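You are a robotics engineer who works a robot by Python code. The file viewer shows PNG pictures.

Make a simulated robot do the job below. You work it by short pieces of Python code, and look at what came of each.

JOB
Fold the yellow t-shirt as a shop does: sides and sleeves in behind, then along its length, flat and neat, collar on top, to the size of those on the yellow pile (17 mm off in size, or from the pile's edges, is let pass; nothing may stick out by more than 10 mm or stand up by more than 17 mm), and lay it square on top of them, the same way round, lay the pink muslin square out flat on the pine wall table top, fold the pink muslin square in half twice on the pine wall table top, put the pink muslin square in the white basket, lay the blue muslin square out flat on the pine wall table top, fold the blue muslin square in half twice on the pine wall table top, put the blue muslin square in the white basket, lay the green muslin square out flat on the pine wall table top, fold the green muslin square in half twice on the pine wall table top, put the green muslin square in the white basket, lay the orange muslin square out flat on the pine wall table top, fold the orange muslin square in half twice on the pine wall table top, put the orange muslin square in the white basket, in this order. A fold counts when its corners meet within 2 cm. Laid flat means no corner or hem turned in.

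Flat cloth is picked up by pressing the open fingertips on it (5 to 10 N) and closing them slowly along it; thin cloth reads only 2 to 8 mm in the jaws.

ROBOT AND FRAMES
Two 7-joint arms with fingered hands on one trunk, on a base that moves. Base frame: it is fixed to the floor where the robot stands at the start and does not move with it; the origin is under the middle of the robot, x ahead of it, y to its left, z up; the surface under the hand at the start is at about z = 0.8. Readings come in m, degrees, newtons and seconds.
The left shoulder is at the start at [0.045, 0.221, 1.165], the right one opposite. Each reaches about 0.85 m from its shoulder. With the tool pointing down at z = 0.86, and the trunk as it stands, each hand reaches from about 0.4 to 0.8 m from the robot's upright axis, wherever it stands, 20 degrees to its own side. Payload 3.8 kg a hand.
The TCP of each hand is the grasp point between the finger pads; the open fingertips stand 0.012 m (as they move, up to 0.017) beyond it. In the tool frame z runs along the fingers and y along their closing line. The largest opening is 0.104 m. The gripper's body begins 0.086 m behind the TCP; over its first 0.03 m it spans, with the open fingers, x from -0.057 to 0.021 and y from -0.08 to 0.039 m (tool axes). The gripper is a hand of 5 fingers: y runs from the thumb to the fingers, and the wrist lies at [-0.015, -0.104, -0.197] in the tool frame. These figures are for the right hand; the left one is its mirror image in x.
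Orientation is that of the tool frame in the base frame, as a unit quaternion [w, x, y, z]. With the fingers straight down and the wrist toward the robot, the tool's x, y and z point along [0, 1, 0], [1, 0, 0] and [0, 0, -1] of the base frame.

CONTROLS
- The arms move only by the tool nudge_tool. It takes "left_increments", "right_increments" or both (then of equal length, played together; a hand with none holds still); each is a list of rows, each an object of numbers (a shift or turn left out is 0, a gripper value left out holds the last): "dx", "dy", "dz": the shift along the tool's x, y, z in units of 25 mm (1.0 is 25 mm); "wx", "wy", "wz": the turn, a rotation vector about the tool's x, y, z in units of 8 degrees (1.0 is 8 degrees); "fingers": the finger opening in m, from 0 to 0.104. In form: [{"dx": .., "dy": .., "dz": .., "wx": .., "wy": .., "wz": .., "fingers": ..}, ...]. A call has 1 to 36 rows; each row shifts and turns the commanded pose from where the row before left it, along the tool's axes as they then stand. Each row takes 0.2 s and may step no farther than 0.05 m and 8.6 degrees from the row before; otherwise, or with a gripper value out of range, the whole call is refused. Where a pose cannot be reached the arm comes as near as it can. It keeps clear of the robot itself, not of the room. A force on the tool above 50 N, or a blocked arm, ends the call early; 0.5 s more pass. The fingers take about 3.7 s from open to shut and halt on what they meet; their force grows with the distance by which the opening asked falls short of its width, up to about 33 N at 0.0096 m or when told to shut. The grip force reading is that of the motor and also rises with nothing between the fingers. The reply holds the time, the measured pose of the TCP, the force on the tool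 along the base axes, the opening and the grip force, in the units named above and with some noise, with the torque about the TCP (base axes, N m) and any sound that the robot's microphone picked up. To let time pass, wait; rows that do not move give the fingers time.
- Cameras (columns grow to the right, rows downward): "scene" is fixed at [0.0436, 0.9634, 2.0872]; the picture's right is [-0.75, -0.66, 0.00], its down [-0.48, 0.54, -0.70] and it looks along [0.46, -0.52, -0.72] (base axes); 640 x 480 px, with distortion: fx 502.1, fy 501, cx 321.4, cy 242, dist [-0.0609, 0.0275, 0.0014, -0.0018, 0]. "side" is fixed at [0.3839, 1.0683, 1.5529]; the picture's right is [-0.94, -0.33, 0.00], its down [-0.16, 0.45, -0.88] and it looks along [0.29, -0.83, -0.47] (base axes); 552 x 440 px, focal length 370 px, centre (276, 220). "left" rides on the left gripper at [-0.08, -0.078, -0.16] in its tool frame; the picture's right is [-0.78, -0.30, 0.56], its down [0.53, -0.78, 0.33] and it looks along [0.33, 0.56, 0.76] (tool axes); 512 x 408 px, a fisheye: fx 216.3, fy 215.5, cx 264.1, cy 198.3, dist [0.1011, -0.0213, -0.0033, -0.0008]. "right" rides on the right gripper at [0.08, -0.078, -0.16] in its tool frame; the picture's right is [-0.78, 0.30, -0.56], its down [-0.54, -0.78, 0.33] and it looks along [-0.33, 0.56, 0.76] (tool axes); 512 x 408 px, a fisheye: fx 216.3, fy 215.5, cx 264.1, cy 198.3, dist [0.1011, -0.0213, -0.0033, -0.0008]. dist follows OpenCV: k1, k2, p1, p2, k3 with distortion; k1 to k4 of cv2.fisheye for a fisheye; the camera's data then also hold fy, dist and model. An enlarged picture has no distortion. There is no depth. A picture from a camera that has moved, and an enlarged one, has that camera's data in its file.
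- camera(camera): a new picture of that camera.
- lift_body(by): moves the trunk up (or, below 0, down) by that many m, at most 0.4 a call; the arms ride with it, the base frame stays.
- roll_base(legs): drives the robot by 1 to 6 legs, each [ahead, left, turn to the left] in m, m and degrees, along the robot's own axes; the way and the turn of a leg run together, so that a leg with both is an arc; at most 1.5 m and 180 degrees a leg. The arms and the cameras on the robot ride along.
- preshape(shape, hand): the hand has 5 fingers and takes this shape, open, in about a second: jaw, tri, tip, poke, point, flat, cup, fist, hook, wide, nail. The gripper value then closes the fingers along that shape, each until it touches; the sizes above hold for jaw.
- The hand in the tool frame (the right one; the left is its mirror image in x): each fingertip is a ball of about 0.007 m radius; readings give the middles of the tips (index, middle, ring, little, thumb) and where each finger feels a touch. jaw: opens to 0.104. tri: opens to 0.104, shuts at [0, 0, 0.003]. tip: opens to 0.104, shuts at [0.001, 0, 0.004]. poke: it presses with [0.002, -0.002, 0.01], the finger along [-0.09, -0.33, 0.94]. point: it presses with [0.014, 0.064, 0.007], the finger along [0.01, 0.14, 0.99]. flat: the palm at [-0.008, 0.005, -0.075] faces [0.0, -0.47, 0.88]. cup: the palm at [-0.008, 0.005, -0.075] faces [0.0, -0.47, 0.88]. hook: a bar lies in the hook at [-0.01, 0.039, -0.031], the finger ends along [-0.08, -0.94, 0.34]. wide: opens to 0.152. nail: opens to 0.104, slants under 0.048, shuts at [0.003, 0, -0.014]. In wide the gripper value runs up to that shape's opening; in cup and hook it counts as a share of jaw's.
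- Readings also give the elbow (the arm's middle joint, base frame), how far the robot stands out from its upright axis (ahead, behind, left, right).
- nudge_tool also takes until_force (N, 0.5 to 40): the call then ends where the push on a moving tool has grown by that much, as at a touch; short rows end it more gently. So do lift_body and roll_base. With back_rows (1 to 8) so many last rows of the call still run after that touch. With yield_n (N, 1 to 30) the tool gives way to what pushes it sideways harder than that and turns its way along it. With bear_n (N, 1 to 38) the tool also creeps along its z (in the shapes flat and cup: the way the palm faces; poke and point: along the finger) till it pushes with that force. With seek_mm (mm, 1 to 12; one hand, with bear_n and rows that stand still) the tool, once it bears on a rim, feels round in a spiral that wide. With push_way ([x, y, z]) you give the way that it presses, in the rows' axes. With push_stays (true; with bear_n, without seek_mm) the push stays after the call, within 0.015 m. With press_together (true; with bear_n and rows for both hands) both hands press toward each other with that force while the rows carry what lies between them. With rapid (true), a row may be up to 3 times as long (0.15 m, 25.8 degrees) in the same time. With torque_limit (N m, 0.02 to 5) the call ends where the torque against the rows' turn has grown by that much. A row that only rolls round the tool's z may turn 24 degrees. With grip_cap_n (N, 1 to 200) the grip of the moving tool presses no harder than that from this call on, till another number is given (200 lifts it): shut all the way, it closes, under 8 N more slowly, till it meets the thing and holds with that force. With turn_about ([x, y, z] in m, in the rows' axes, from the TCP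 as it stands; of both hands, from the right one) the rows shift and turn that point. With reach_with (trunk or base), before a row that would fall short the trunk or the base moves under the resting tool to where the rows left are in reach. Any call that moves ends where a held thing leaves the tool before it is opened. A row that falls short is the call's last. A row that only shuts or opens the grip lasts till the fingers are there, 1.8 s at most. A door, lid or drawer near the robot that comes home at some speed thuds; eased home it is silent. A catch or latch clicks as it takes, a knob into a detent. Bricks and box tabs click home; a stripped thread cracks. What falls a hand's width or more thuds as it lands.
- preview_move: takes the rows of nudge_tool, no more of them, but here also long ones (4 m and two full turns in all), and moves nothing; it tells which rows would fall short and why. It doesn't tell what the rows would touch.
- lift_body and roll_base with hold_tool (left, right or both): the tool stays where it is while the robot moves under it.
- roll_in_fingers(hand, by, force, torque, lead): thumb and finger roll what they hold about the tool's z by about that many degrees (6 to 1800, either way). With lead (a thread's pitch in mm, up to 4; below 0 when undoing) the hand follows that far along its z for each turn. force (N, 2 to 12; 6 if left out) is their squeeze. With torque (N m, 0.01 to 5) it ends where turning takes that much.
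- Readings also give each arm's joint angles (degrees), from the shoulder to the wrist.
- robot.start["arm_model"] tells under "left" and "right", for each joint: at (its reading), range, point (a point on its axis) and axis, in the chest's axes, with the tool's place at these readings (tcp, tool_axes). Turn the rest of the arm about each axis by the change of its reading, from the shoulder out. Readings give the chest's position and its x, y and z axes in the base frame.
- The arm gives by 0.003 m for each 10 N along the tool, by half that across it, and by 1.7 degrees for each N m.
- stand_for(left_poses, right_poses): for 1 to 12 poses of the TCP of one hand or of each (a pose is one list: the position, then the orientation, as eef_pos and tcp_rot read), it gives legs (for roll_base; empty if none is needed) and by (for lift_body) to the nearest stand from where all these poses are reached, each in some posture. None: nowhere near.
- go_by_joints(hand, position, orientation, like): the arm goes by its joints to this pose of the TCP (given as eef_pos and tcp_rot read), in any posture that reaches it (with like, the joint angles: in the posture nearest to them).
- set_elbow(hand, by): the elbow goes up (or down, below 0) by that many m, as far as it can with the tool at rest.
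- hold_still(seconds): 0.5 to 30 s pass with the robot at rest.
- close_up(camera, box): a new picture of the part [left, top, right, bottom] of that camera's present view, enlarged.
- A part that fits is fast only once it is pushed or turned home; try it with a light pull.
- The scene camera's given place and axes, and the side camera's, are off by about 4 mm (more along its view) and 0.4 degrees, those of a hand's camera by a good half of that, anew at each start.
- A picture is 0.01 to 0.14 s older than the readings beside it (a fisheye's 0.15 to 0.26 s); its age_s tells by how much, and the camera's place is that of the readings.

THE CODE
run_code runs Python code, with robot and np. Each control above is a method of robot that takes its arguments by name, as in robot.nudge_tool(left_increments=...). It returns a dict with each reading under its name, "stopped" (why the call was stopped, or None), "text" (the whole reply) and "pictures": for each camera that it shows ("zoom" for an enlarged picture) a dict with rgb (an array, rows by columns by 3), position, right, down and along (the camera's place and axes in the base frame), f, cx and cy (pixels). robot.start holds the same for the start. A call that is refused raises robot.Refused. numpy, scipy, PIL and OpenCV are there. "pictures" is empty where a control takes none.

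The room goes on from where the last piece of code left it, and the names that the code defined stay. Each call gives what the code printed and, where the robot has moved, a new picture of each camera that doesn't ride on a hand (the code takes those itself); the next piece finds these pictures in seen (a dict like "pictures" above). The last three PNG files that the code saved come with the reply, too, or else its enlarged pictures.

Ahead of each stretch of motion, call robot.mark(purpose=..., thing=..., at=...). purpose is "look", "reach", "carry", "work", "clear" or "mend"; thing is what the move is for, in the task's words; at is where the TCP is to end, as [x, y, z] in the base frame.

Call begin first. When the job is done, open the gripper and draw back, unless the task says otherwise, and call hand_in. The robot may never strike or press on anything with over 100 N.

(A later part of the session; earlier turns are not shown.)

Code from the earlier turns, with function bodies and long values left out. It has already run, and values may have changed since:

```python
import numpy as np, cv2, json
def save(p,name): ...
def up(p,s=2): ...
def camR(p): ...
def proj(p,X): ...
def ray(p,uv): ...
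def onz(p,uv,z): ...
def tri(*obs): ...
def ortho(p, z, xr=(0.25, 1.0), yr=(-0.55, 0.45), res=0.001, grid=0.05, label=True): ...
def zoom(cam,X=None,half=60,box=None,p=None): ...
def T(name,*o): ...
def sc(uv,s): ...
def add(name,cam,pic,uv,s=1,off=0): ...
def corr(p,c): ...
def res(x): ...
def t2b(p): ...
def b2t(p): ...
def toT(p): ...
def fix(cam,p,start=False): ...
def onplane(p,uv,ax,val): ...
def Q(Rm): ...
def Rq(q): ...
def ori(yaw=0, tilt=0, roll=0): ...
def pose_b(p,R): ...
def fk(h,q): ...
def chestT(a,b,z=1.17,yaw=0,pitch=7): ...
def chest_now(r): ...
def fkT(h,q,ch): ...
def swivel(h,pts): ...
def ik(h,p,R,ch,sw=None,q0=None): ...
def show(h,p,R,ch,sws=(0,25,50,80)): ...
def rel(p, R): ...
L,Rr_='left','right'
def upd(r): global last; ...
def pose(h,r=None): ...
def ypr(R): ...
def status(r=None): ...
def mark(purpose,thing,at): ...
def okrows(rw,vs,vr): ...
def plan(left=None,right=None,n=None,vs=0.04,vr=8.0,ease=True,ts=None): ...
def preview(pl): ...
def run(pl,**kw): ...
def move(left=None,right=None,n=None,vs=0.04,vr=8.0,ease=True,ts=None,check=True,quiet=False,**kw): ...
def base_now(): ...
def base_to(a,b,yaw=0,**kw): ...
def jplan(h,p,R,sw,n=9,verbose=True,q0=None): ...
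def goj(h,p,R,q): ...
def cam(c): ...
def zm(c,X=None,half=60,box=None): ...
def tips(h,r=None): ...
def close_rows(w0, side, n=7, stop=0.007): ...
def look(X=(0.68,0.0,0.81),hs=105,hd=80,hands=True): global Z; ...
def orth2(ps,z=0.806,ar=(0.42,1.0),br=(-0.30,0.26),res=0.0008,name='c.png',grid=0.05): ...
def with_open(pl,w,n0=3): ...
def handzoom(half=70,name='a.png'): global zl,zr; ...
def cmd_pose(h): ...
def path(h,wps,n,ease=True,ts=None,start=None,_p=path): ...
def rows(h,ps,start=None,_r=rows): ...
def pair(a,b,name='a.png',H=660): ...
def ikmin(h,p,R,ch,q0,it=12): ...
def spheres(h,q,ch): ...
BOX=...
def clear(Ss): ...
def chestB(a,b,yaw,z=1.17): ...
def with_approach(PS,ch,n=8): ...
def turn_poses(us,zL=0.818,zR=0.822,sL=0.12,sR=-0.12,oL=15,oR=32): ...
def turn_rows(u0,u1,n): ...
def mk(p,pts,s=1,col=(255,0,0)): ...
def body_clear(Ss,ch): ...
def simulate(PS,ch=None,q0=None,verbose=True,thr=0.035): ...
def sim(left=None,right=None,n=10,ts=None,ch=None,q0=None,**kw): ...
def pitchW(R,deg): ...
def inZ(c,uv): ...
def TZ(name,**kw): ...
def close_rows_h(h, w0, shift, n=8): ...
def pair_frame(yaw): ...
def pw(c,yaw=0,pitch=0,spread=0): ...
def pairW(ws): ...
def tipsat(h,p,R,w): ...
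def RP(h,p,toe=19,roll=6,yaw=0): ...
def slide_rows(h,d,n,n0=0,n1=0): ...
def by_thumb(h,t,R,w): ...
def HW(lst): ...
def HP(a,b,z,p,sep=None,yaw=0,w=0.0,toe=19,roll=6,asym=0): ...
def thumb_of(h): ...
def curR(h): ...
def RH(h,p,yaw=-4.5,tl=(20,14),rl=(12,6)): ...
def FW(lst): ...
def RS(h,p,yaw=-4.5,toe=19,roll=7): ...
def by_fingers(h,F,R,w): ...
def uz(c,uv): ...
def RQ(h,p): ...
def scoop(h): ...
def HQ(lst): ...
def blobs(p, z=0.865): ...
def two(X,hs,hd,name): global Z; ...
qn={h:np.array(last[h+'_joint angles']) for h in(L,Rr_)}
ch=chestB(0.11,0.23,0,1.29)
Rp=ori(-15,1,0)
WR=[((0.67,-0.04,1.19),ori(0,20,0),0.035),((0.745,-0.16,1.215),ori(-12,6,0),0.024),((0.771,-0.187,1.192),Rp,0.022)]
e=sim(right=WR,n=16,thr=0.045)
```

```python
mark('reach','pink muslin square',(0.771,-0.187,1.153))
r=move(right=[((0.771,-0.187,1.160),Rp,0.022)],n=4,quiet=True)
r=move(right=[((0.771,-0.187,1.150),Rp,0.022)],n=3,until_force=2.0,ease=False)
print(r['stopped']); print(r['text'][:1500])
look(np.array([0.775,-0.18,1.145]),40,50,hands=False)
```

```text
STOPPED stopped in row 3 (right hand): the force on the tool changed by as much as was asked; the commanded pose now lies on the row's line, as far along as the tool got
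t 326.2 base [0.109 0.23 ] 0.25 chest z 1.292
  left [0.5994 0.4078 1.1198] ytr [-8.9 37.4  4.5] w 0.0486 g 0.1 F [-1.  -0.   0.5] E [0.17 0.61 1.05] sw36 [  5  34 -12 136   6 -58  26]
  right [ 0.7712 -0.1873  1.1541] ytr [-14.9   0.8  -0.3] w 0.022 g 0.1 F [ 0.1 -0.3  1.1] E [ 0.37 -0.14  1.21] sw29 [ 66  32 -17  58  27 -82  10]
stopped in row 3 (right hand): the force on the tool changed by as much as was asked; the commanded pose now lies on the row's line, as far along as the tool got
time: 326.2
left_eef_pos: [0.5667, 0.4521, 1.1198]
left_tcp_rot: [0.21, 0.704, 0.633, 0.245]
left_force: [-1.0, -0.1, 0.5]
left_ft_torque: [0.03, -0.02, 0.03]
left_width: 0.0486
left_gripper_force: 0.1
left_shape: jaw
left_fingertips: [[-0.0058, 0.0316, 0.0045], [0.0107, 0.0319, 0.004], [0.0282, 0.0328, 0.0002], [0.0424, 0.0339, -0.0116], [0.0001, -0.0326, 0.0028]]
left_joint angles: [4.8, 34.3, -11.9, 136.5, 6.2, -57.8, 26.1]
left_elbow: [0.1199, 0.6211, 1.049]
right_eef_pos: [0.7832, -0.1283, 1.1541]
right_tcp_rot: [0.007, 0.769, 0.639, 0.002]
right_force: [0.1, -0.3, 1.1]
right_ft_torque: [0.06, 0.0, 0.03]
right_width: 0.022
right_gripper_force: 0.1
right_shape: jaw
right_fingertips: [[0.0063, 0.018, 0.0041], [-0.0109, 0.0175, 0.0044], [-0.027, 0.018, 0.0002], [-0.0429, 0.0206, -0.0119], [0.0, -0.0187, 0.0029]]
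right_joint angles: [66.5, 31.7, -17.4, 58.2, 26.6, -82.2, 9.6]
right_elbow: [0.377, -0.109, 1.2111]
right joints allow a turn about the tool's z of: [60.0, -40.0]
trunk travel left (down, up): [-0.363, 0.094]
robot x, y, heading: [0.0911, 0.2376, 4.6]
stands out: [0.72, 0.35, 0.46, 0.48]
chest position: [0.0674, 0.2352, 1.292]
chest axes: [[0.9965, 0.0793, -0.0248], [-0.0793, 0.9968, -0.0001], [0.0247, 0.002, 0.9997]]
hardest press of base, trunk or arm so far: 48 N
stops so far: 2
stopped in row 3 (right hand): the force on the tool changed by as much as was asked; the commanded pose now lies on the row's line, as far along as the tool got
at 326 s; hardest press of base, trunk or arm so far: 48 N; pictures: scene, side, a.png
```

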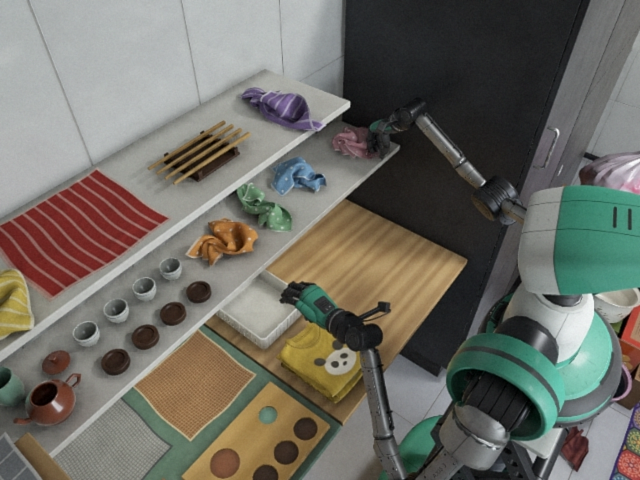

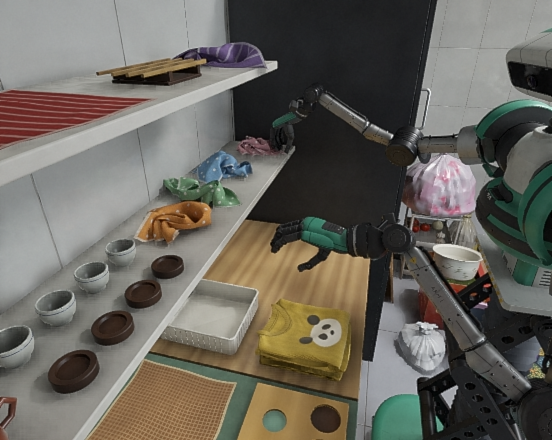

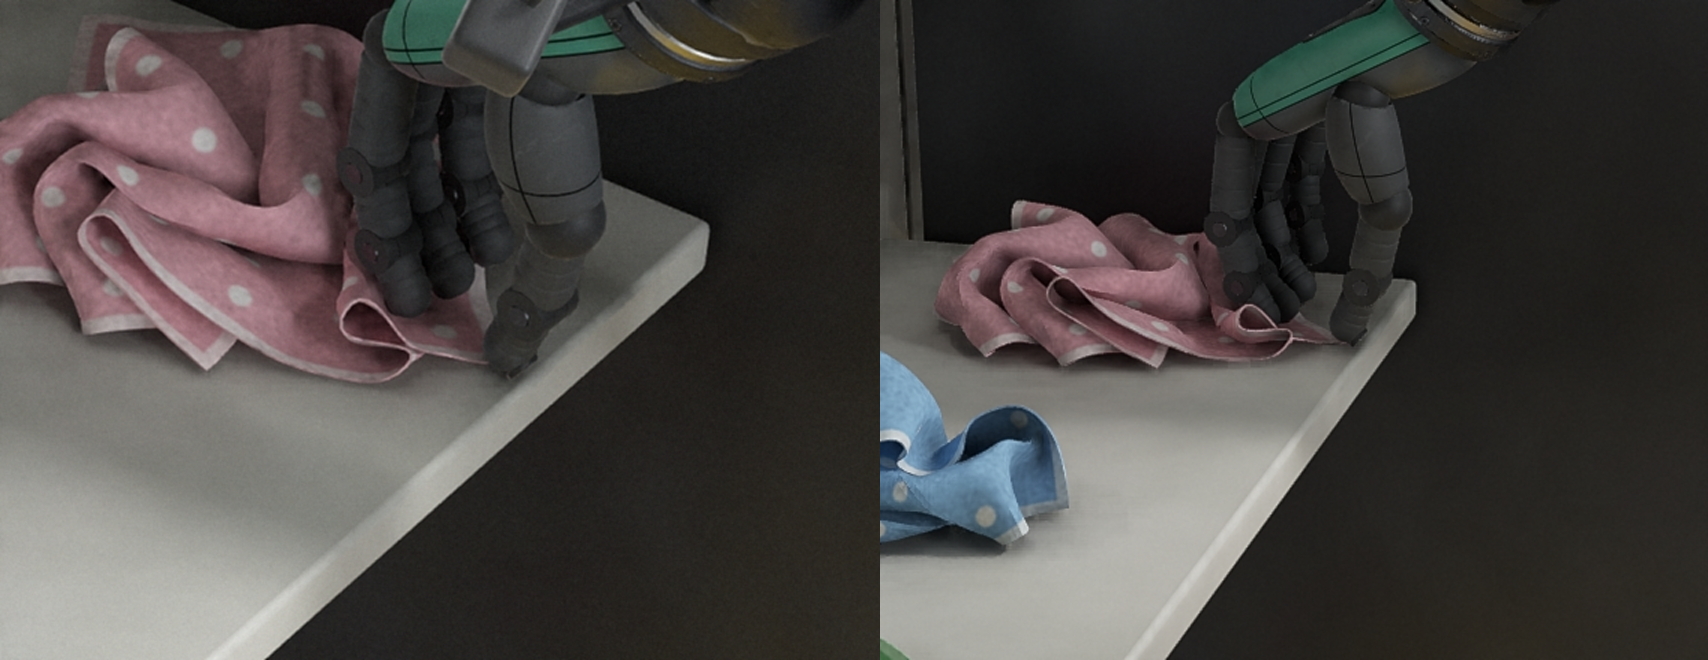

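```python
r=upd(robot.nudge_tool(right_increments=[{'fingers':0.022}]*2+close_rows(0.022,0.6,n=6),bear_n=3.5,grip_cap_n=16))
status()
mark('carry','pink muslin square',(0.76,-0.18,1.19))
p,R=pose('right')[:2]
r=move(right=[((0.765,-0.18,1.19),Rp,0.0)],n=4)
look(np.array([0.775,-0.18,1.165]),40,50,hands=True)
```

```text
STOPPED stopped in row 7 (right hand): the held thing left the tool; the commanded pose is now the measured one
t 328.3 base [0.109 0.23 ] 0.25 chest z 1.292
  left [0.5991 0.4079 1.12  ] ytr [-8.9 37.4  4.5] w 0.0486 g 0.1 F [-1.  -0.1  0.4] E [0.17 0.61 1.05] sw36 [  5  34 -12 136   6 -58  26]
  right [ 0.7751 -0.1889  1.1527] ytr [-14.9   0.8  -0.3] w 0.007 g 16.2 F [ 0.7 -0.3  2.3] E [ 0.37 -0.13  1.21] sw29 [ 68  31 -18  56  26 -81   9]
t 329.8 base [0.109 0.23 ] 0.25 chest z 1.292
  left [0.5995 0.4078 1.1199] ytr [-8.9 37.4  4.5] w 0.0486 g 0.1 F [-1.  -0.   0.3] E [0.17 0.61 1.05] sw36 [  5  34 -12 136   6 -58  26]
  right [ 0.7653 -0.1801  1.1898] ytr [-15.1   1.1   0.1] w 0.0 g 2.9 F [ 0.1 -0.4 -0.1] E [ 0.37 -0.14  1.22] sw28 [ 69  32 -17  60  26 -86  10]
at 335 s; hardest press of base, trunk or arm so far: 48 N; pictures: scene, side, a.png, b.png
```

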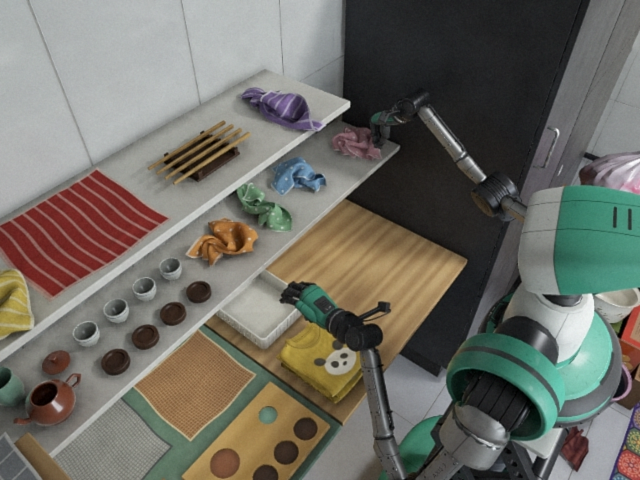

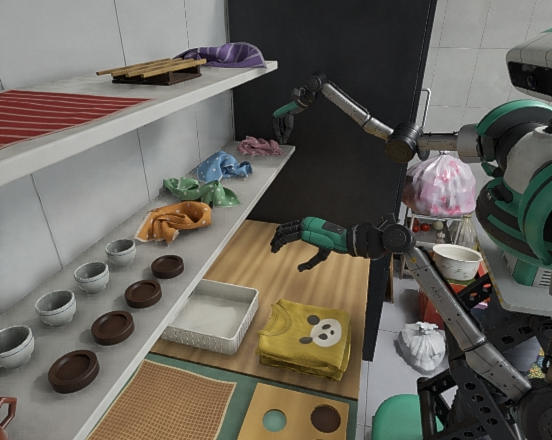

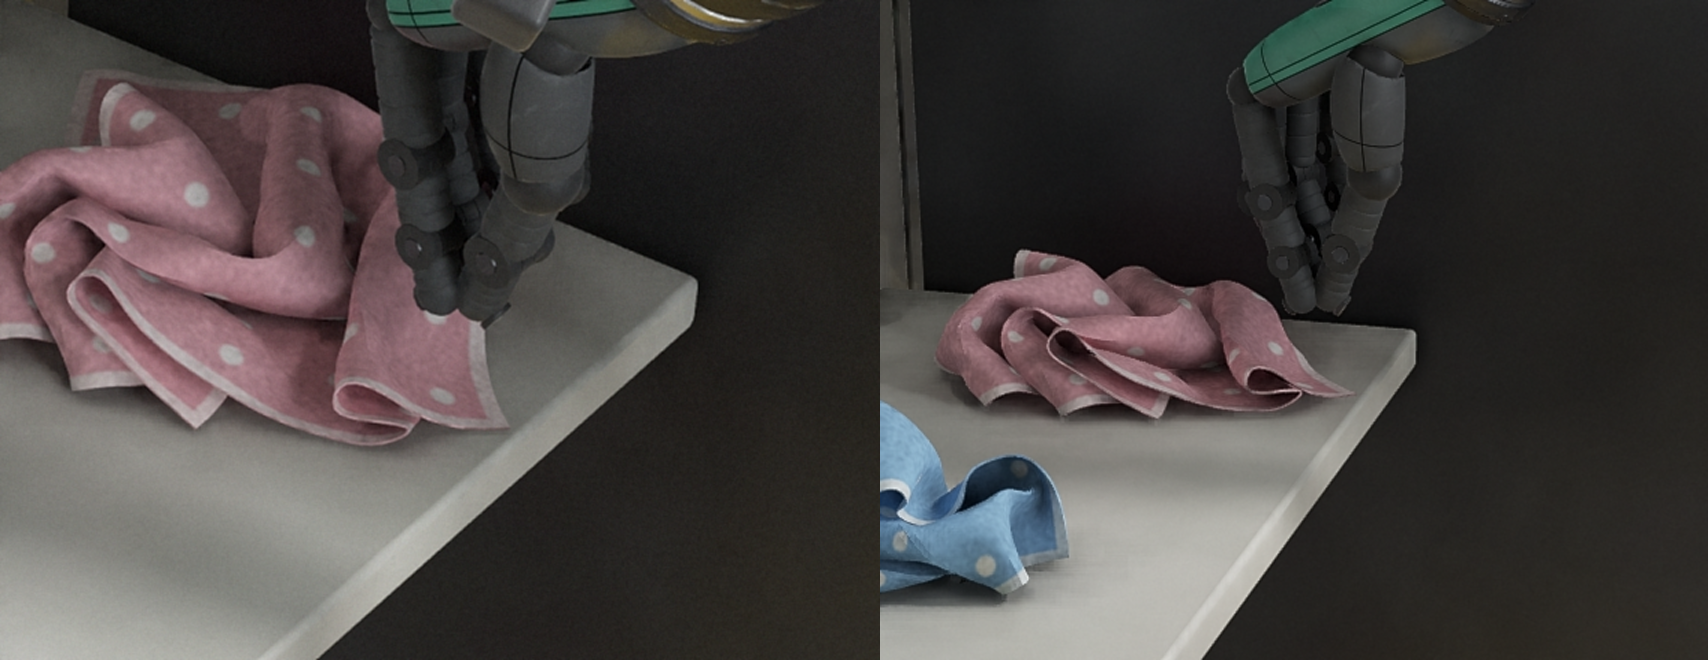

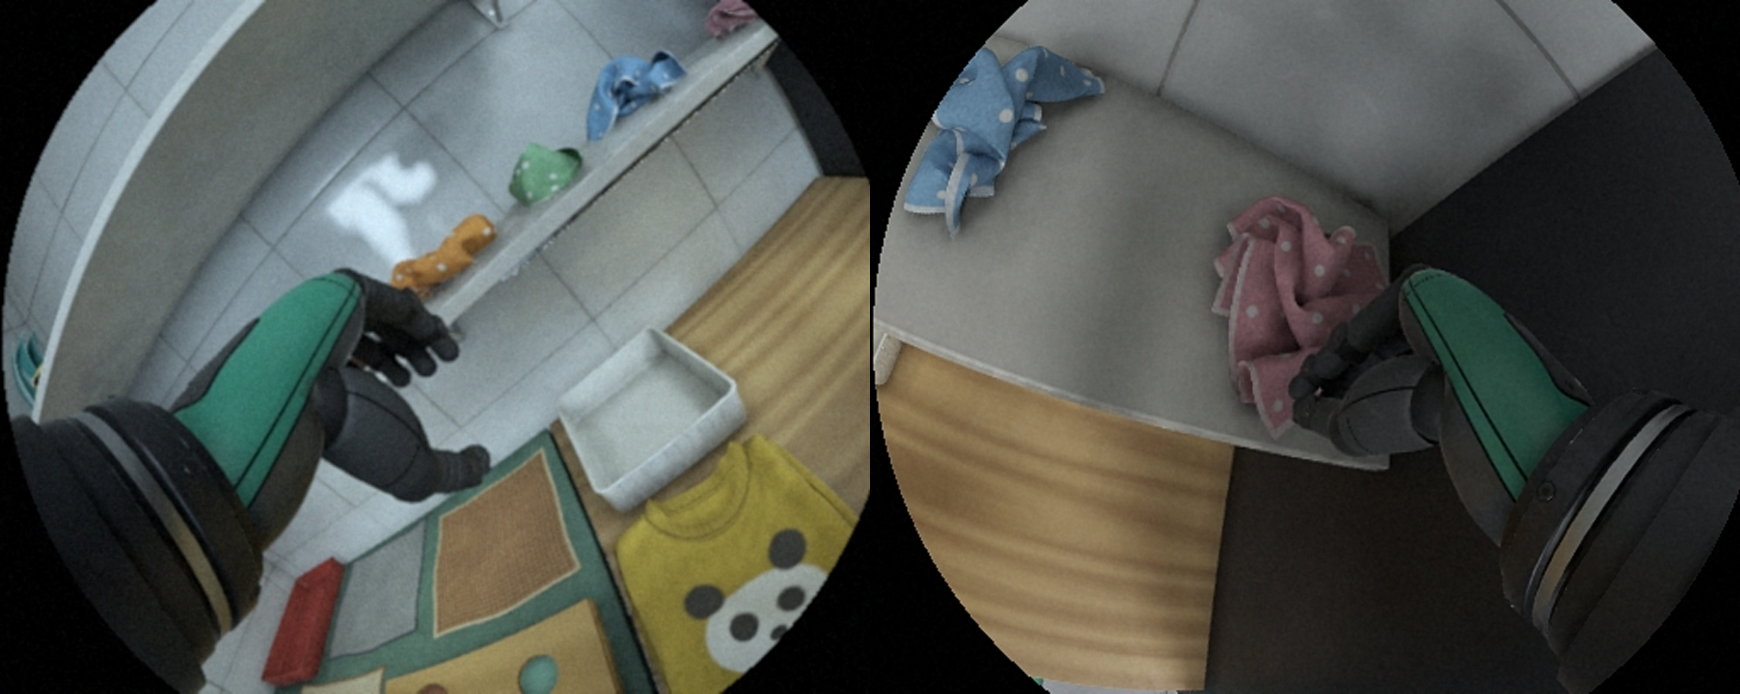

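```python
C1=TZ('C1',scene=(509,429),side=(1355,394))
TZ('C1',scene=(509,429),side=(1355,394),right=(1277,436))
TZ('dot',scene=(442,397),side=(1309,382))
TZ('dot2',scene=(436,317),side=(1276,350))
TZ('lowfold',scene=(412,428),side=(1300,397))
TZ('shelfcorner',scene=(696,280),side=(1414,331))
print(BOX)
for pit in (35,45):
    R=pitchW(ori(-15,0,0),pit)
    for w in (0.04,0.05):
        wp=by_fingers('right',(0.778,-0.187,1.151),R,w); print(pit,w,wp[0].round(3)); print(tipsat('right',wp[0],R,w))
```

```text
C1 [ 0.7503 -0.1821  1.1411] [array([-0.3, -0.5]), array([0.6, 0.4])]
C1 [ 0.7525 -0.186   1.1392] [array([ 0.1, -3.2]), array([-1.3,  1.1]), array([-0.5,  1.3])]
dot [ 0.7694 -0.1756  1.1472] [array([0.7, 0.6]), array([-0.2, -0.2])]
dot2 [ 0.7909 -0.2043  1.1503] [array([-0.3, -0.4]), array([0.5, 0.3])]
lowfold [ 0.7691 -0.1595  1.1457] [array([0.6, 0.5]), array([-0.1, -0.1])]
shelfcorner [ 0.7468 -0.281   1.1397] [array([ 0. , -0.1]), array([0.3, 0.2])]
{'fridge': ([0.339, -1.0, 0], [1.0, -0.295, 1.7]), 'shelf': ([0.745, -0.28, 1.112], [1.01, 1.5, 1.141]), 'shelf2': ([0.715, 0.05, 1.435], [1.01, 1.5, 1.465]), 'table': ([0.426, -0.28, 0.76], [1.01, 1.5, 0.8]), 'basket': ([0.733, 0.218, 0.8], [0.945, 0.424, 0.861]), 'pile': ([0.457, 0.253, 0.8], [0.695, 0.44, 0.875]), 'wall': ([1.003, -1, 0], [1.2, 2, 3])}
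35 0.04 [ 0.754 -0.18   1.139]
[[ 0.779 -0.181  1.152]
 [ 0.776 -0.198  1.149]
 [ 0.771 -0.214  1.151]
 [ 0.758 -0.229  1.16 ]
 [ 0.733 -0.173  1.122]]
35 0.05 [ 0.75  -0.179  1.137]
[[ 0.779 -0.181  1.152]
 [ 0.776 -0.198  1.149]
 [ 0.771 -0.214  1.151]
 [ 0.758 -0.229  1.16 ]
 [ 0.725 -0.17   1.117]]
45 0.04 [ 0.757 -0.18   1.135]
[[ 0.779 -0.181  1.152]
 [ 0.776 -0.198  1.149]
 [ 0.771 -0.214  1.149]
 [ 0.757 -0.229  1.157]
 [ 0.739 -0.173  1.115]]
45 0.05 [ 0.753 -0.179  1.132]
[[ 0.779 -0.181  1.152]
 [ 0.776 -0.198  1.149]
 [ 0.771 -0.214  1.149]
 [ 0.757 -0.229  1.157]
 [ 0.732 -0.17   1.108]]
at 335 s; hardest press of base, trunk or arm so far: 48 N; pictures: none, as the robot has not moved
```

```python
Rs=ori(-4,45,0)
W=[by_fingers('right',(0.768,-0.185,1.185),ori(-9,25,0),0.04),by_fingers('right',(0.773,-0.185,1.172),Rs,0.052),by_fingers('right',(0.774,-0.185,1.159),Rs,0.052)]
sim(right=W,n=12)
print(tipsat('right',W[-1][0],Rs,0.052))
```

```text
err {'right': 0} arm-arm (0.38, 'cam', 'upper', 0) {('right', 'shelf'): (0.028, 'knuck', 11)}
   right [ 20.  38.   3.  96.  29. -34.   9.] sw36 E [ 0.23 -0.17  1.08]
[[ 0.774 -0.179  1.159]
 [ 0.773 -0.196  1.159]
 [ 0.77  -0.213  1.163]
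 [ 0.758 -0.227  1.172]
 [ 0.725 -0.182  1.113]]
at 335 s; hardest press of base, trunk or arm so far: 48 N; pictures: none, as the robot has not moved
```

```python
mark('mend','pink muslin square',by_fingers('right',(0.774,-0.185,1.150),Rs,0.052)[0])
r=move(right=W,n=11,quiet=True)
r=move(right=[by_fingers('right',(0.774,-0.185,1.146),Rs,0.052)],n=4,until_force=2.0,ease=False)
print(tips('right'))
look(np.array([0.765,-0.18,1.145]),40,50,hands=True)
```

```text
STOPPED stopped in row 4 (right hand): the force on the tool changed by as much as was asked; the commanded pose now lies on the row's line, as far along as the tool got
t 341.5 base [0.109 0.23 ] 0.35 chest z 1.292
  left [0.5994 0.4078 1.1198] ytr [-8.9 37.4  4.5] w 0.0486 g 0.1 F [-0.9  0.3  0.3] E [0.17 0.61 1.05] sw36 [  5  34 -12 136   6 -58  26]
  right [ 0.747  -0.1823  1.1293] ytr [-4.1 45.1 -0.1] w 0.0522 g 0.1 F [ 0.2 -0.7  1.5] E [ 0.22 -0.17  1.08] sw35 [ 19  38   3  96  29 -33   9]
[[ 0.7727 -0.1776  1.1504]
 [ 0.773  -0.1951  1.1509]
 [ 0.7692 -0.2113  1.1537]
 [ 0.7607 -0.2262  1.1637]
 [ 0.7255 -0.1804  1.1032]]
at 342 s; hardest press of base, trunk or arm so far: 48 N; pictures: scene, side, a.png, b.png
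```

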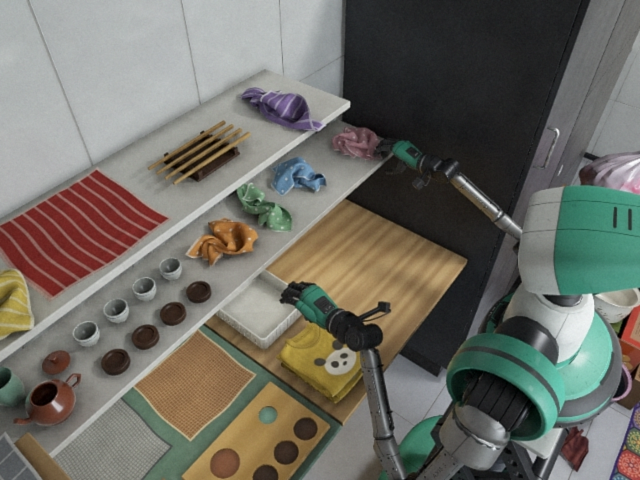

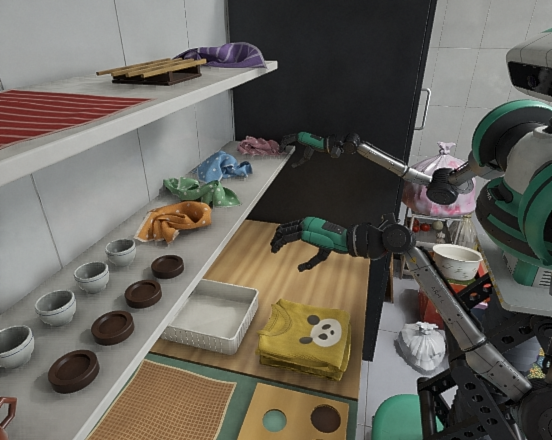

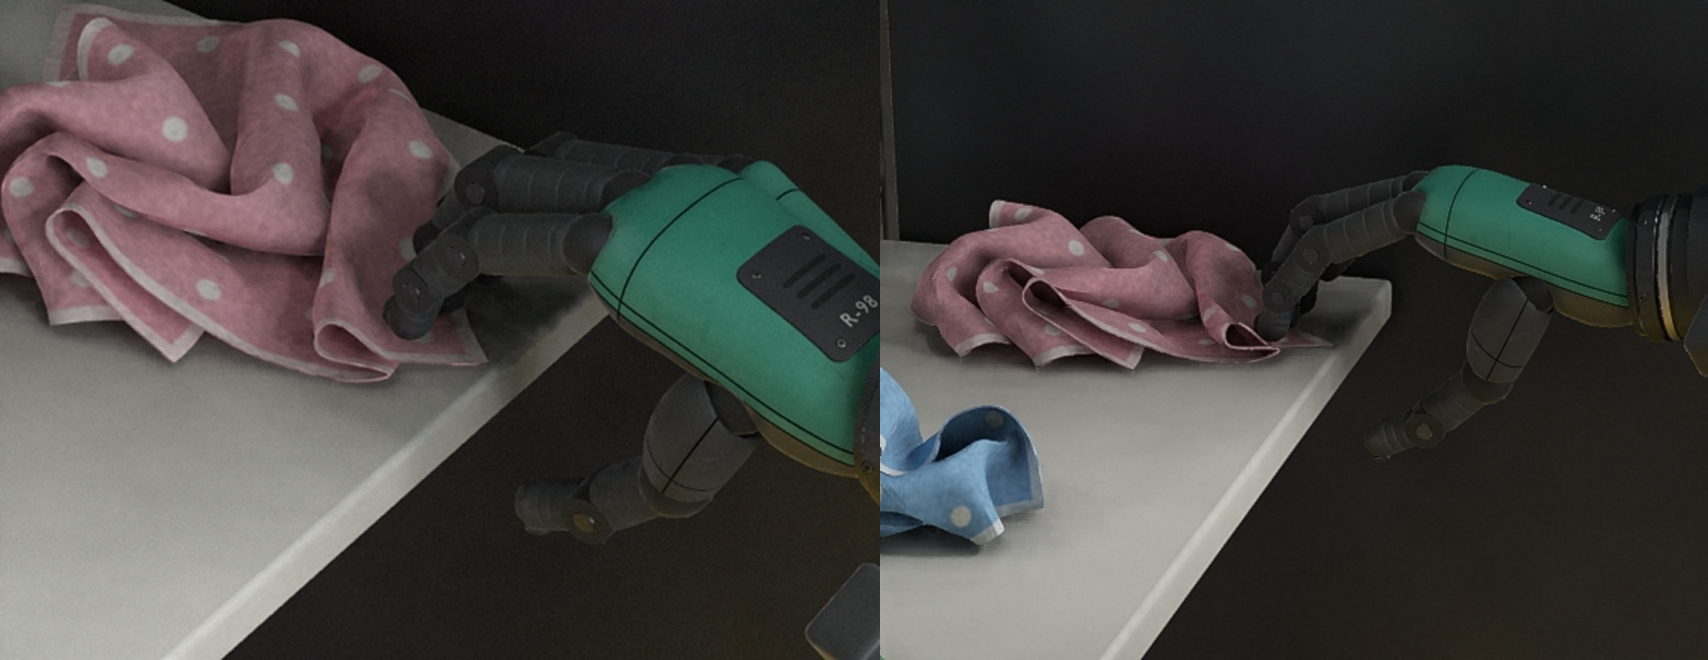

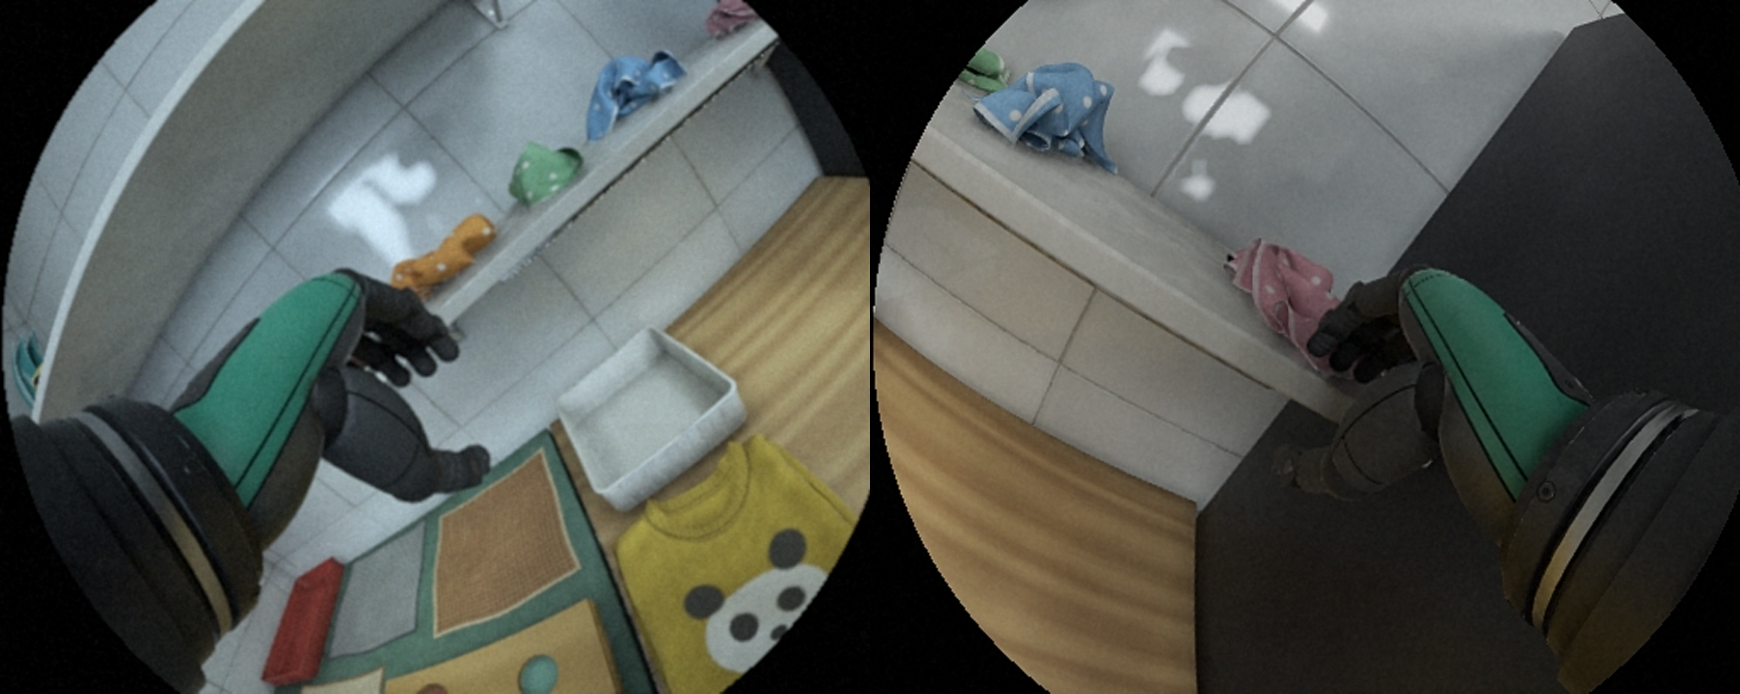

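```python
mark('reach','pink muslin square',(0.742,-0.185,1.146))
W=[by_fingers('right',(0.770,-0.185,1.1492),Rs,0.047),by_fingers('right',(0.751,-0.185,1.1492),Rs,0.026)]
r=move(right=W,n=6,ease=False,ts=[0.2,1.0]) if False else move(right=W,n=6,ease=False)
print(tips('right'))
look(np.array([0.755,-0.18,1.14]),40,50,hands=False)
```

```text
t 343.3 base [0.109 0.23 ] 0.25 chest z 1.292
  left [0.5994 0.4077 1.1199] ytr [-8.9 37.4  4.5] w 0.0486 g 0.1 F [-0.9  0.3  0.4] E [0.17 0.61 1.05] sw36 [  5  34 -12 136   6 -58  26]
  right [ 0.735  -0.1839  1.1384] ytr [-4.  45.1  0. ] w 0.0283 g 1.7 F [ 0.4 -0.6  0.6] E [ 0.22 -0.18  1.08] sw36 [ 17  39   5  99  29 -34   9]
[[ 0.7526 -0.1793  1.1514]
 [ 0.752  -0.196   1.1502]
 [ 0.7462 -0.2124  1.1519]
 [ 0.7378 -0.2277  1.1602]
 [ 0.7232 -0.1833  1.1232]]
at 343 s; hardest press of base, trunk or arm so far: 48 N; pictures: scene, side, a.png
```

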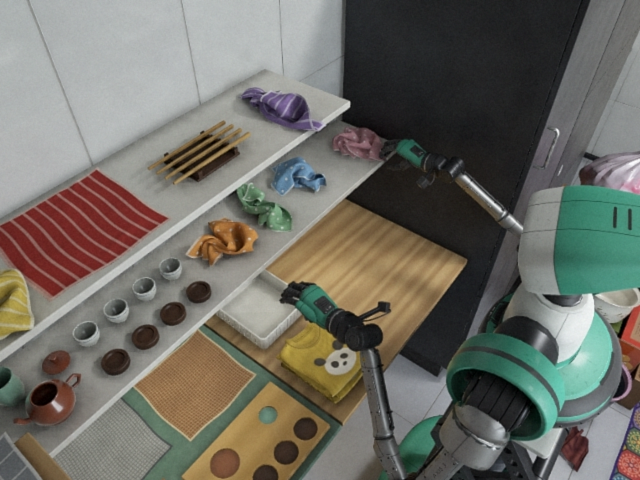

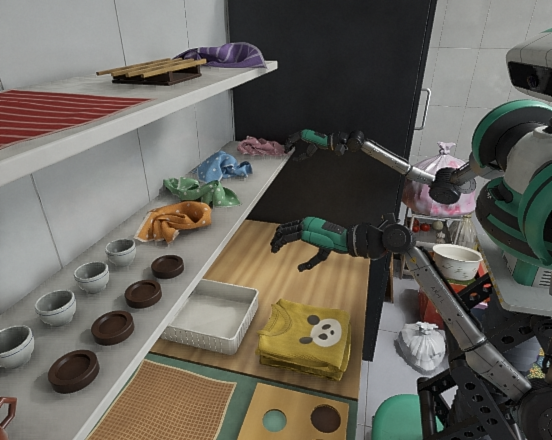

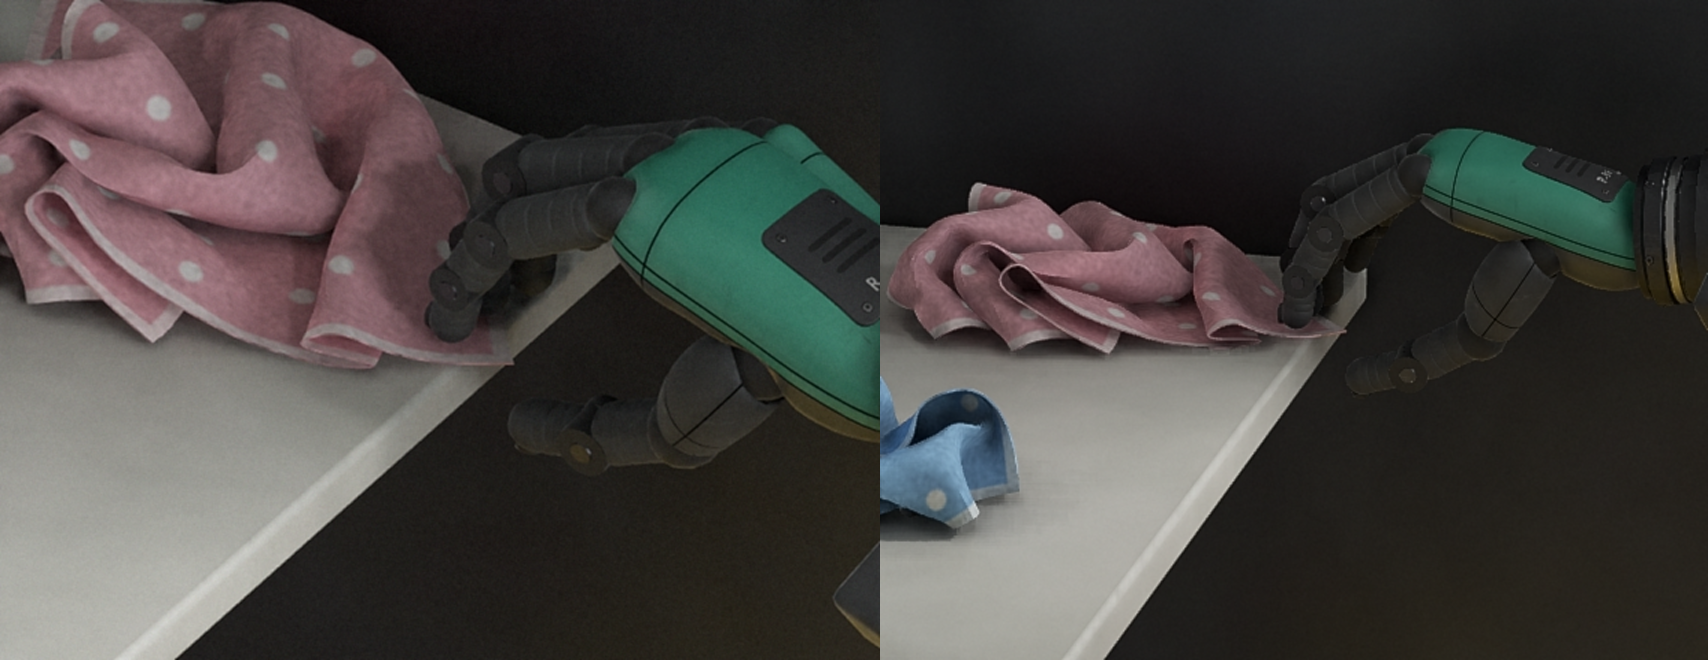

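```python
W=[by_fingers('right',(0.750,-0.185,1.151),Rs,0.014),by_fingers('right',(0.750,-0.185,1.1545),Rs,0.003)]
pl=plan(right=W,n=6,ease=False)
pl['right_increments'][-1]['fingers']=0.0
pl['right_increments']+=[{'fingers':0.0}]*2
r=run(pl,grip_cap_n=16); status(); print(tips('right'))
print([l for l in r['text'].split('\n') if 'touch' in l or 'feel' in l])
look(np.array([0.755,-0.18,1.145]),30,36,hands=False)
```

```text
t 345.4 base [0.109 0.23 ] 0.25 chest z 1.292
  left [0.5992 0.4078 1.12  ] ytr [-8.9 37.4  4.5] w 0.0486 g 0.0 F [-0.8  0.3  0.3] E [0.17 0.61 1.05] sw36 [  5  34 -12 136   6 -58  26]
  right [ 0.741  -0.1842  1.1516] ytr [-4. 45. -0.] w 0.0 g 5.0 F [-1.8 -0.4  1.2] E [ 0.23 -0.18  1.09] sw35 [ 20  39   4  98  30 -36   9]
[[ 0.7468 -0.1785  1.1504]
 [ 0.745  -0.1956  1.1503]
 [ 0.74   -0.2117  1.1509]
 [ 0.7304 -0.2269  1.162 ]
 [ 0.738  -0.1843  1.1442]]
['right_touch: [-, -, -, -, [0.0011, -0.0044, 0.0082]]']
at 346 s; hardest press of base, trunk or arm so far: 48 N; pictures: scene, side, a.png
```

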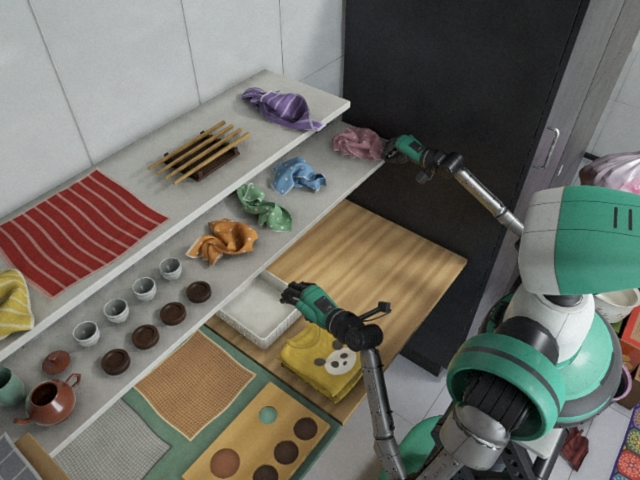

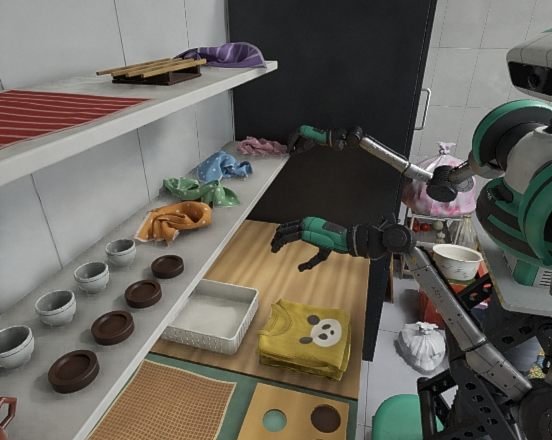

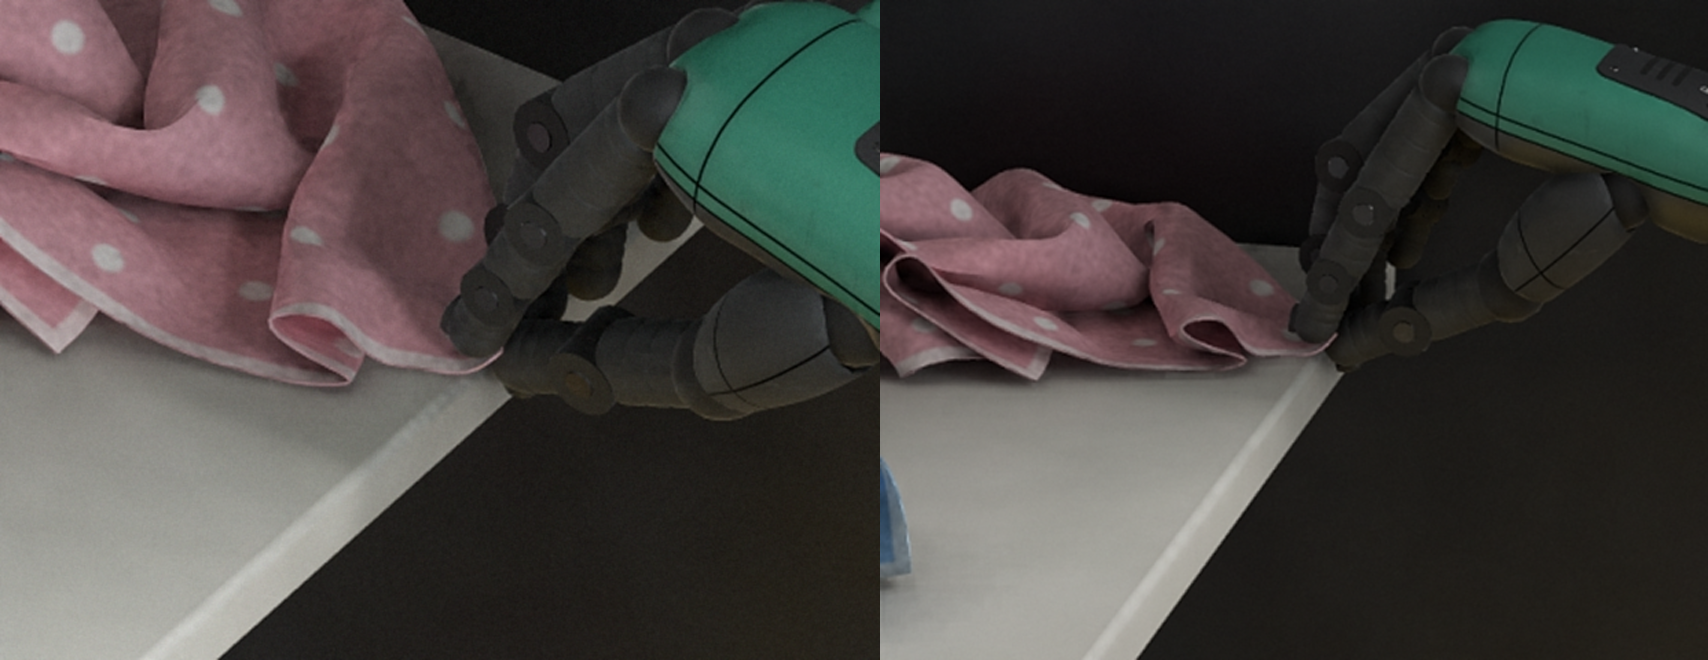

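```python
print(r['text'])
z1=zm('right',pose('right')[0],40)
z2=zm('side',np.array([0.743,-0.182,1.148]),14); z3=zm('scene',np.array([0.743,-0.182,1.148]),14)
save(np.hstack([cv2.resize(z['rgb'],(600,480),interpolation=cv2.INTER_CUBIC) for z in (z1,z2,z3)]),'a.png')
```

```text
time: 345.4
left_eef_pos: [0.5665, 0.4521, 1.12]
left_tcp_rot: [0.21, 0.704, 0.633, 0.245]
left_force: [-0.8, 0.2, 0.3]
left_mean force: [-0.9, 0.21, 0.36]
left_ft_torque: [0.01, -0.03, 0.0]
left_width: 0.0486
left_gripper_force: 0.0
left_shape: jaw
left_fingertips: [[-0.0058, 0.0316, 0.0045], [0.0107, 0.0319, 0.004], [0.0282, 0.0328, 0.0002], [0.0424, 0.0339, -0.0116], [0.0001, -0.0326, 0.0028]]
left_joint angles: [4.8, 34.4, -11.9, 136.5, 6.2, -57.8, 26.1]
left_elbow: [0.1199, 0.6211, 1.049]
right_eef_pos: [0.7528, -0.1275, 1.1516]
right_tcp_rot: [0.27, 0.651, 0.655, 0.271]
right_force: [-1.8, -0.5, 1.2]
right_mean force: [-0.82, -0.71, 0.69]
right_ft_torque: [0.01, 0.02, 0.1]
right_width: 0.0
right_gripper_force: 5.0
right_shape: jaw
right_fingertips: [[0.0061, 0.003, 0.0047], [-0.0111, 0.0025, 0.0044], [-0.0275, 0.0002, 0.0012], [-0.0433, 0.002, -0.0126], [-0.0003, -0.0073, 0.0032]]
right_touch: [-, -, -, -, [0.0011, -0.0044, 0.0082]]
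right_joint angles: [19.7, 39.0, 4.4, 98.2, 29.6, -35.9, 9.4]
right_elbow: [0.238, -0.1589, 1.087]
right joints allow a turn about the tool's z of: [220.0, -180.0]
trunk travel left (down, up): [-0.363, 0.094]
robot x, y, heading: [0.0911, 0.2376, 4.6]
stands out: [0.65, 0.35, 0.46, 0.48]
chest position: [0.0671, 0.2352, 1.292]
chest axes: [[0.9966, 0.0793, -0.0245], [-0.0793, 0.9969, -0.0001], [0.0244, 0.002, 0.9997]]
hardest press of base, trunk or arm so far: 48 N
stops so far: 2
at 346 s; hardest press of base, trunk or arm so far: 48 N; pictures: a.png
```

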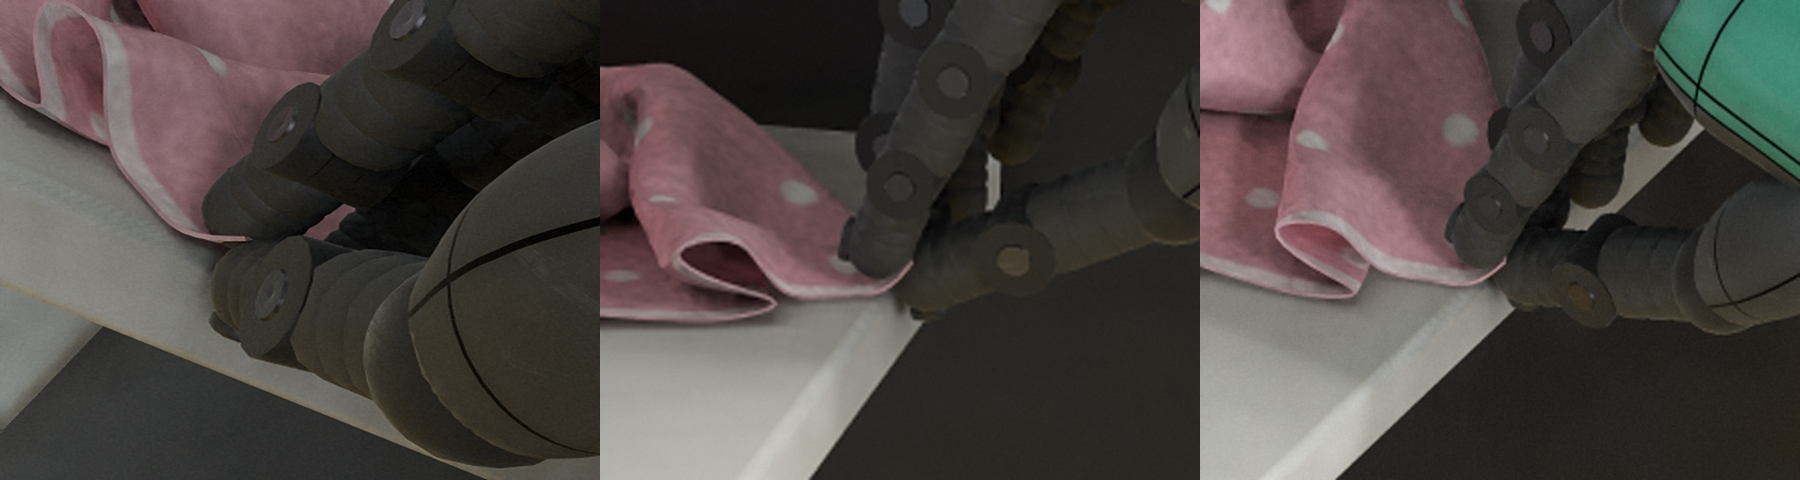

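```python
mark('carry','pink muslin square',(0.60,-0.08,1.26))
r=move(right=[((0.733,-0.181,1.185),Rs,0.0)],n=4)
look(np.array([0.765,-0.18,1.165]),40,50,hands=False)
```

```text
t 347.0 base [0.109 0.23 ] 0.25 chest z 1.292
  left [0.5995 0.4077 1.1199] ytr [-8.9 37.4  4.5] w 0.0486 g 0.2 F [-0.9  0.3  0.5] E [0.17 0.61 1.05] sw36 [  5  34 -12 136   6 -58  26]
  right [ 0.7332 -0.1816  1.1844] ytr [-4.  44.6  0.3] w 0.0 g 16.0 F [ 0.1 -0.6 -0.1] E [ 0.23 -0.18  1.1 ] sw35 [ 22  40   5 102  30 -41  11]
at 347 s; hardest press of base, trunk or arm so far: 48 N; pictures: scene, side, a.png
```

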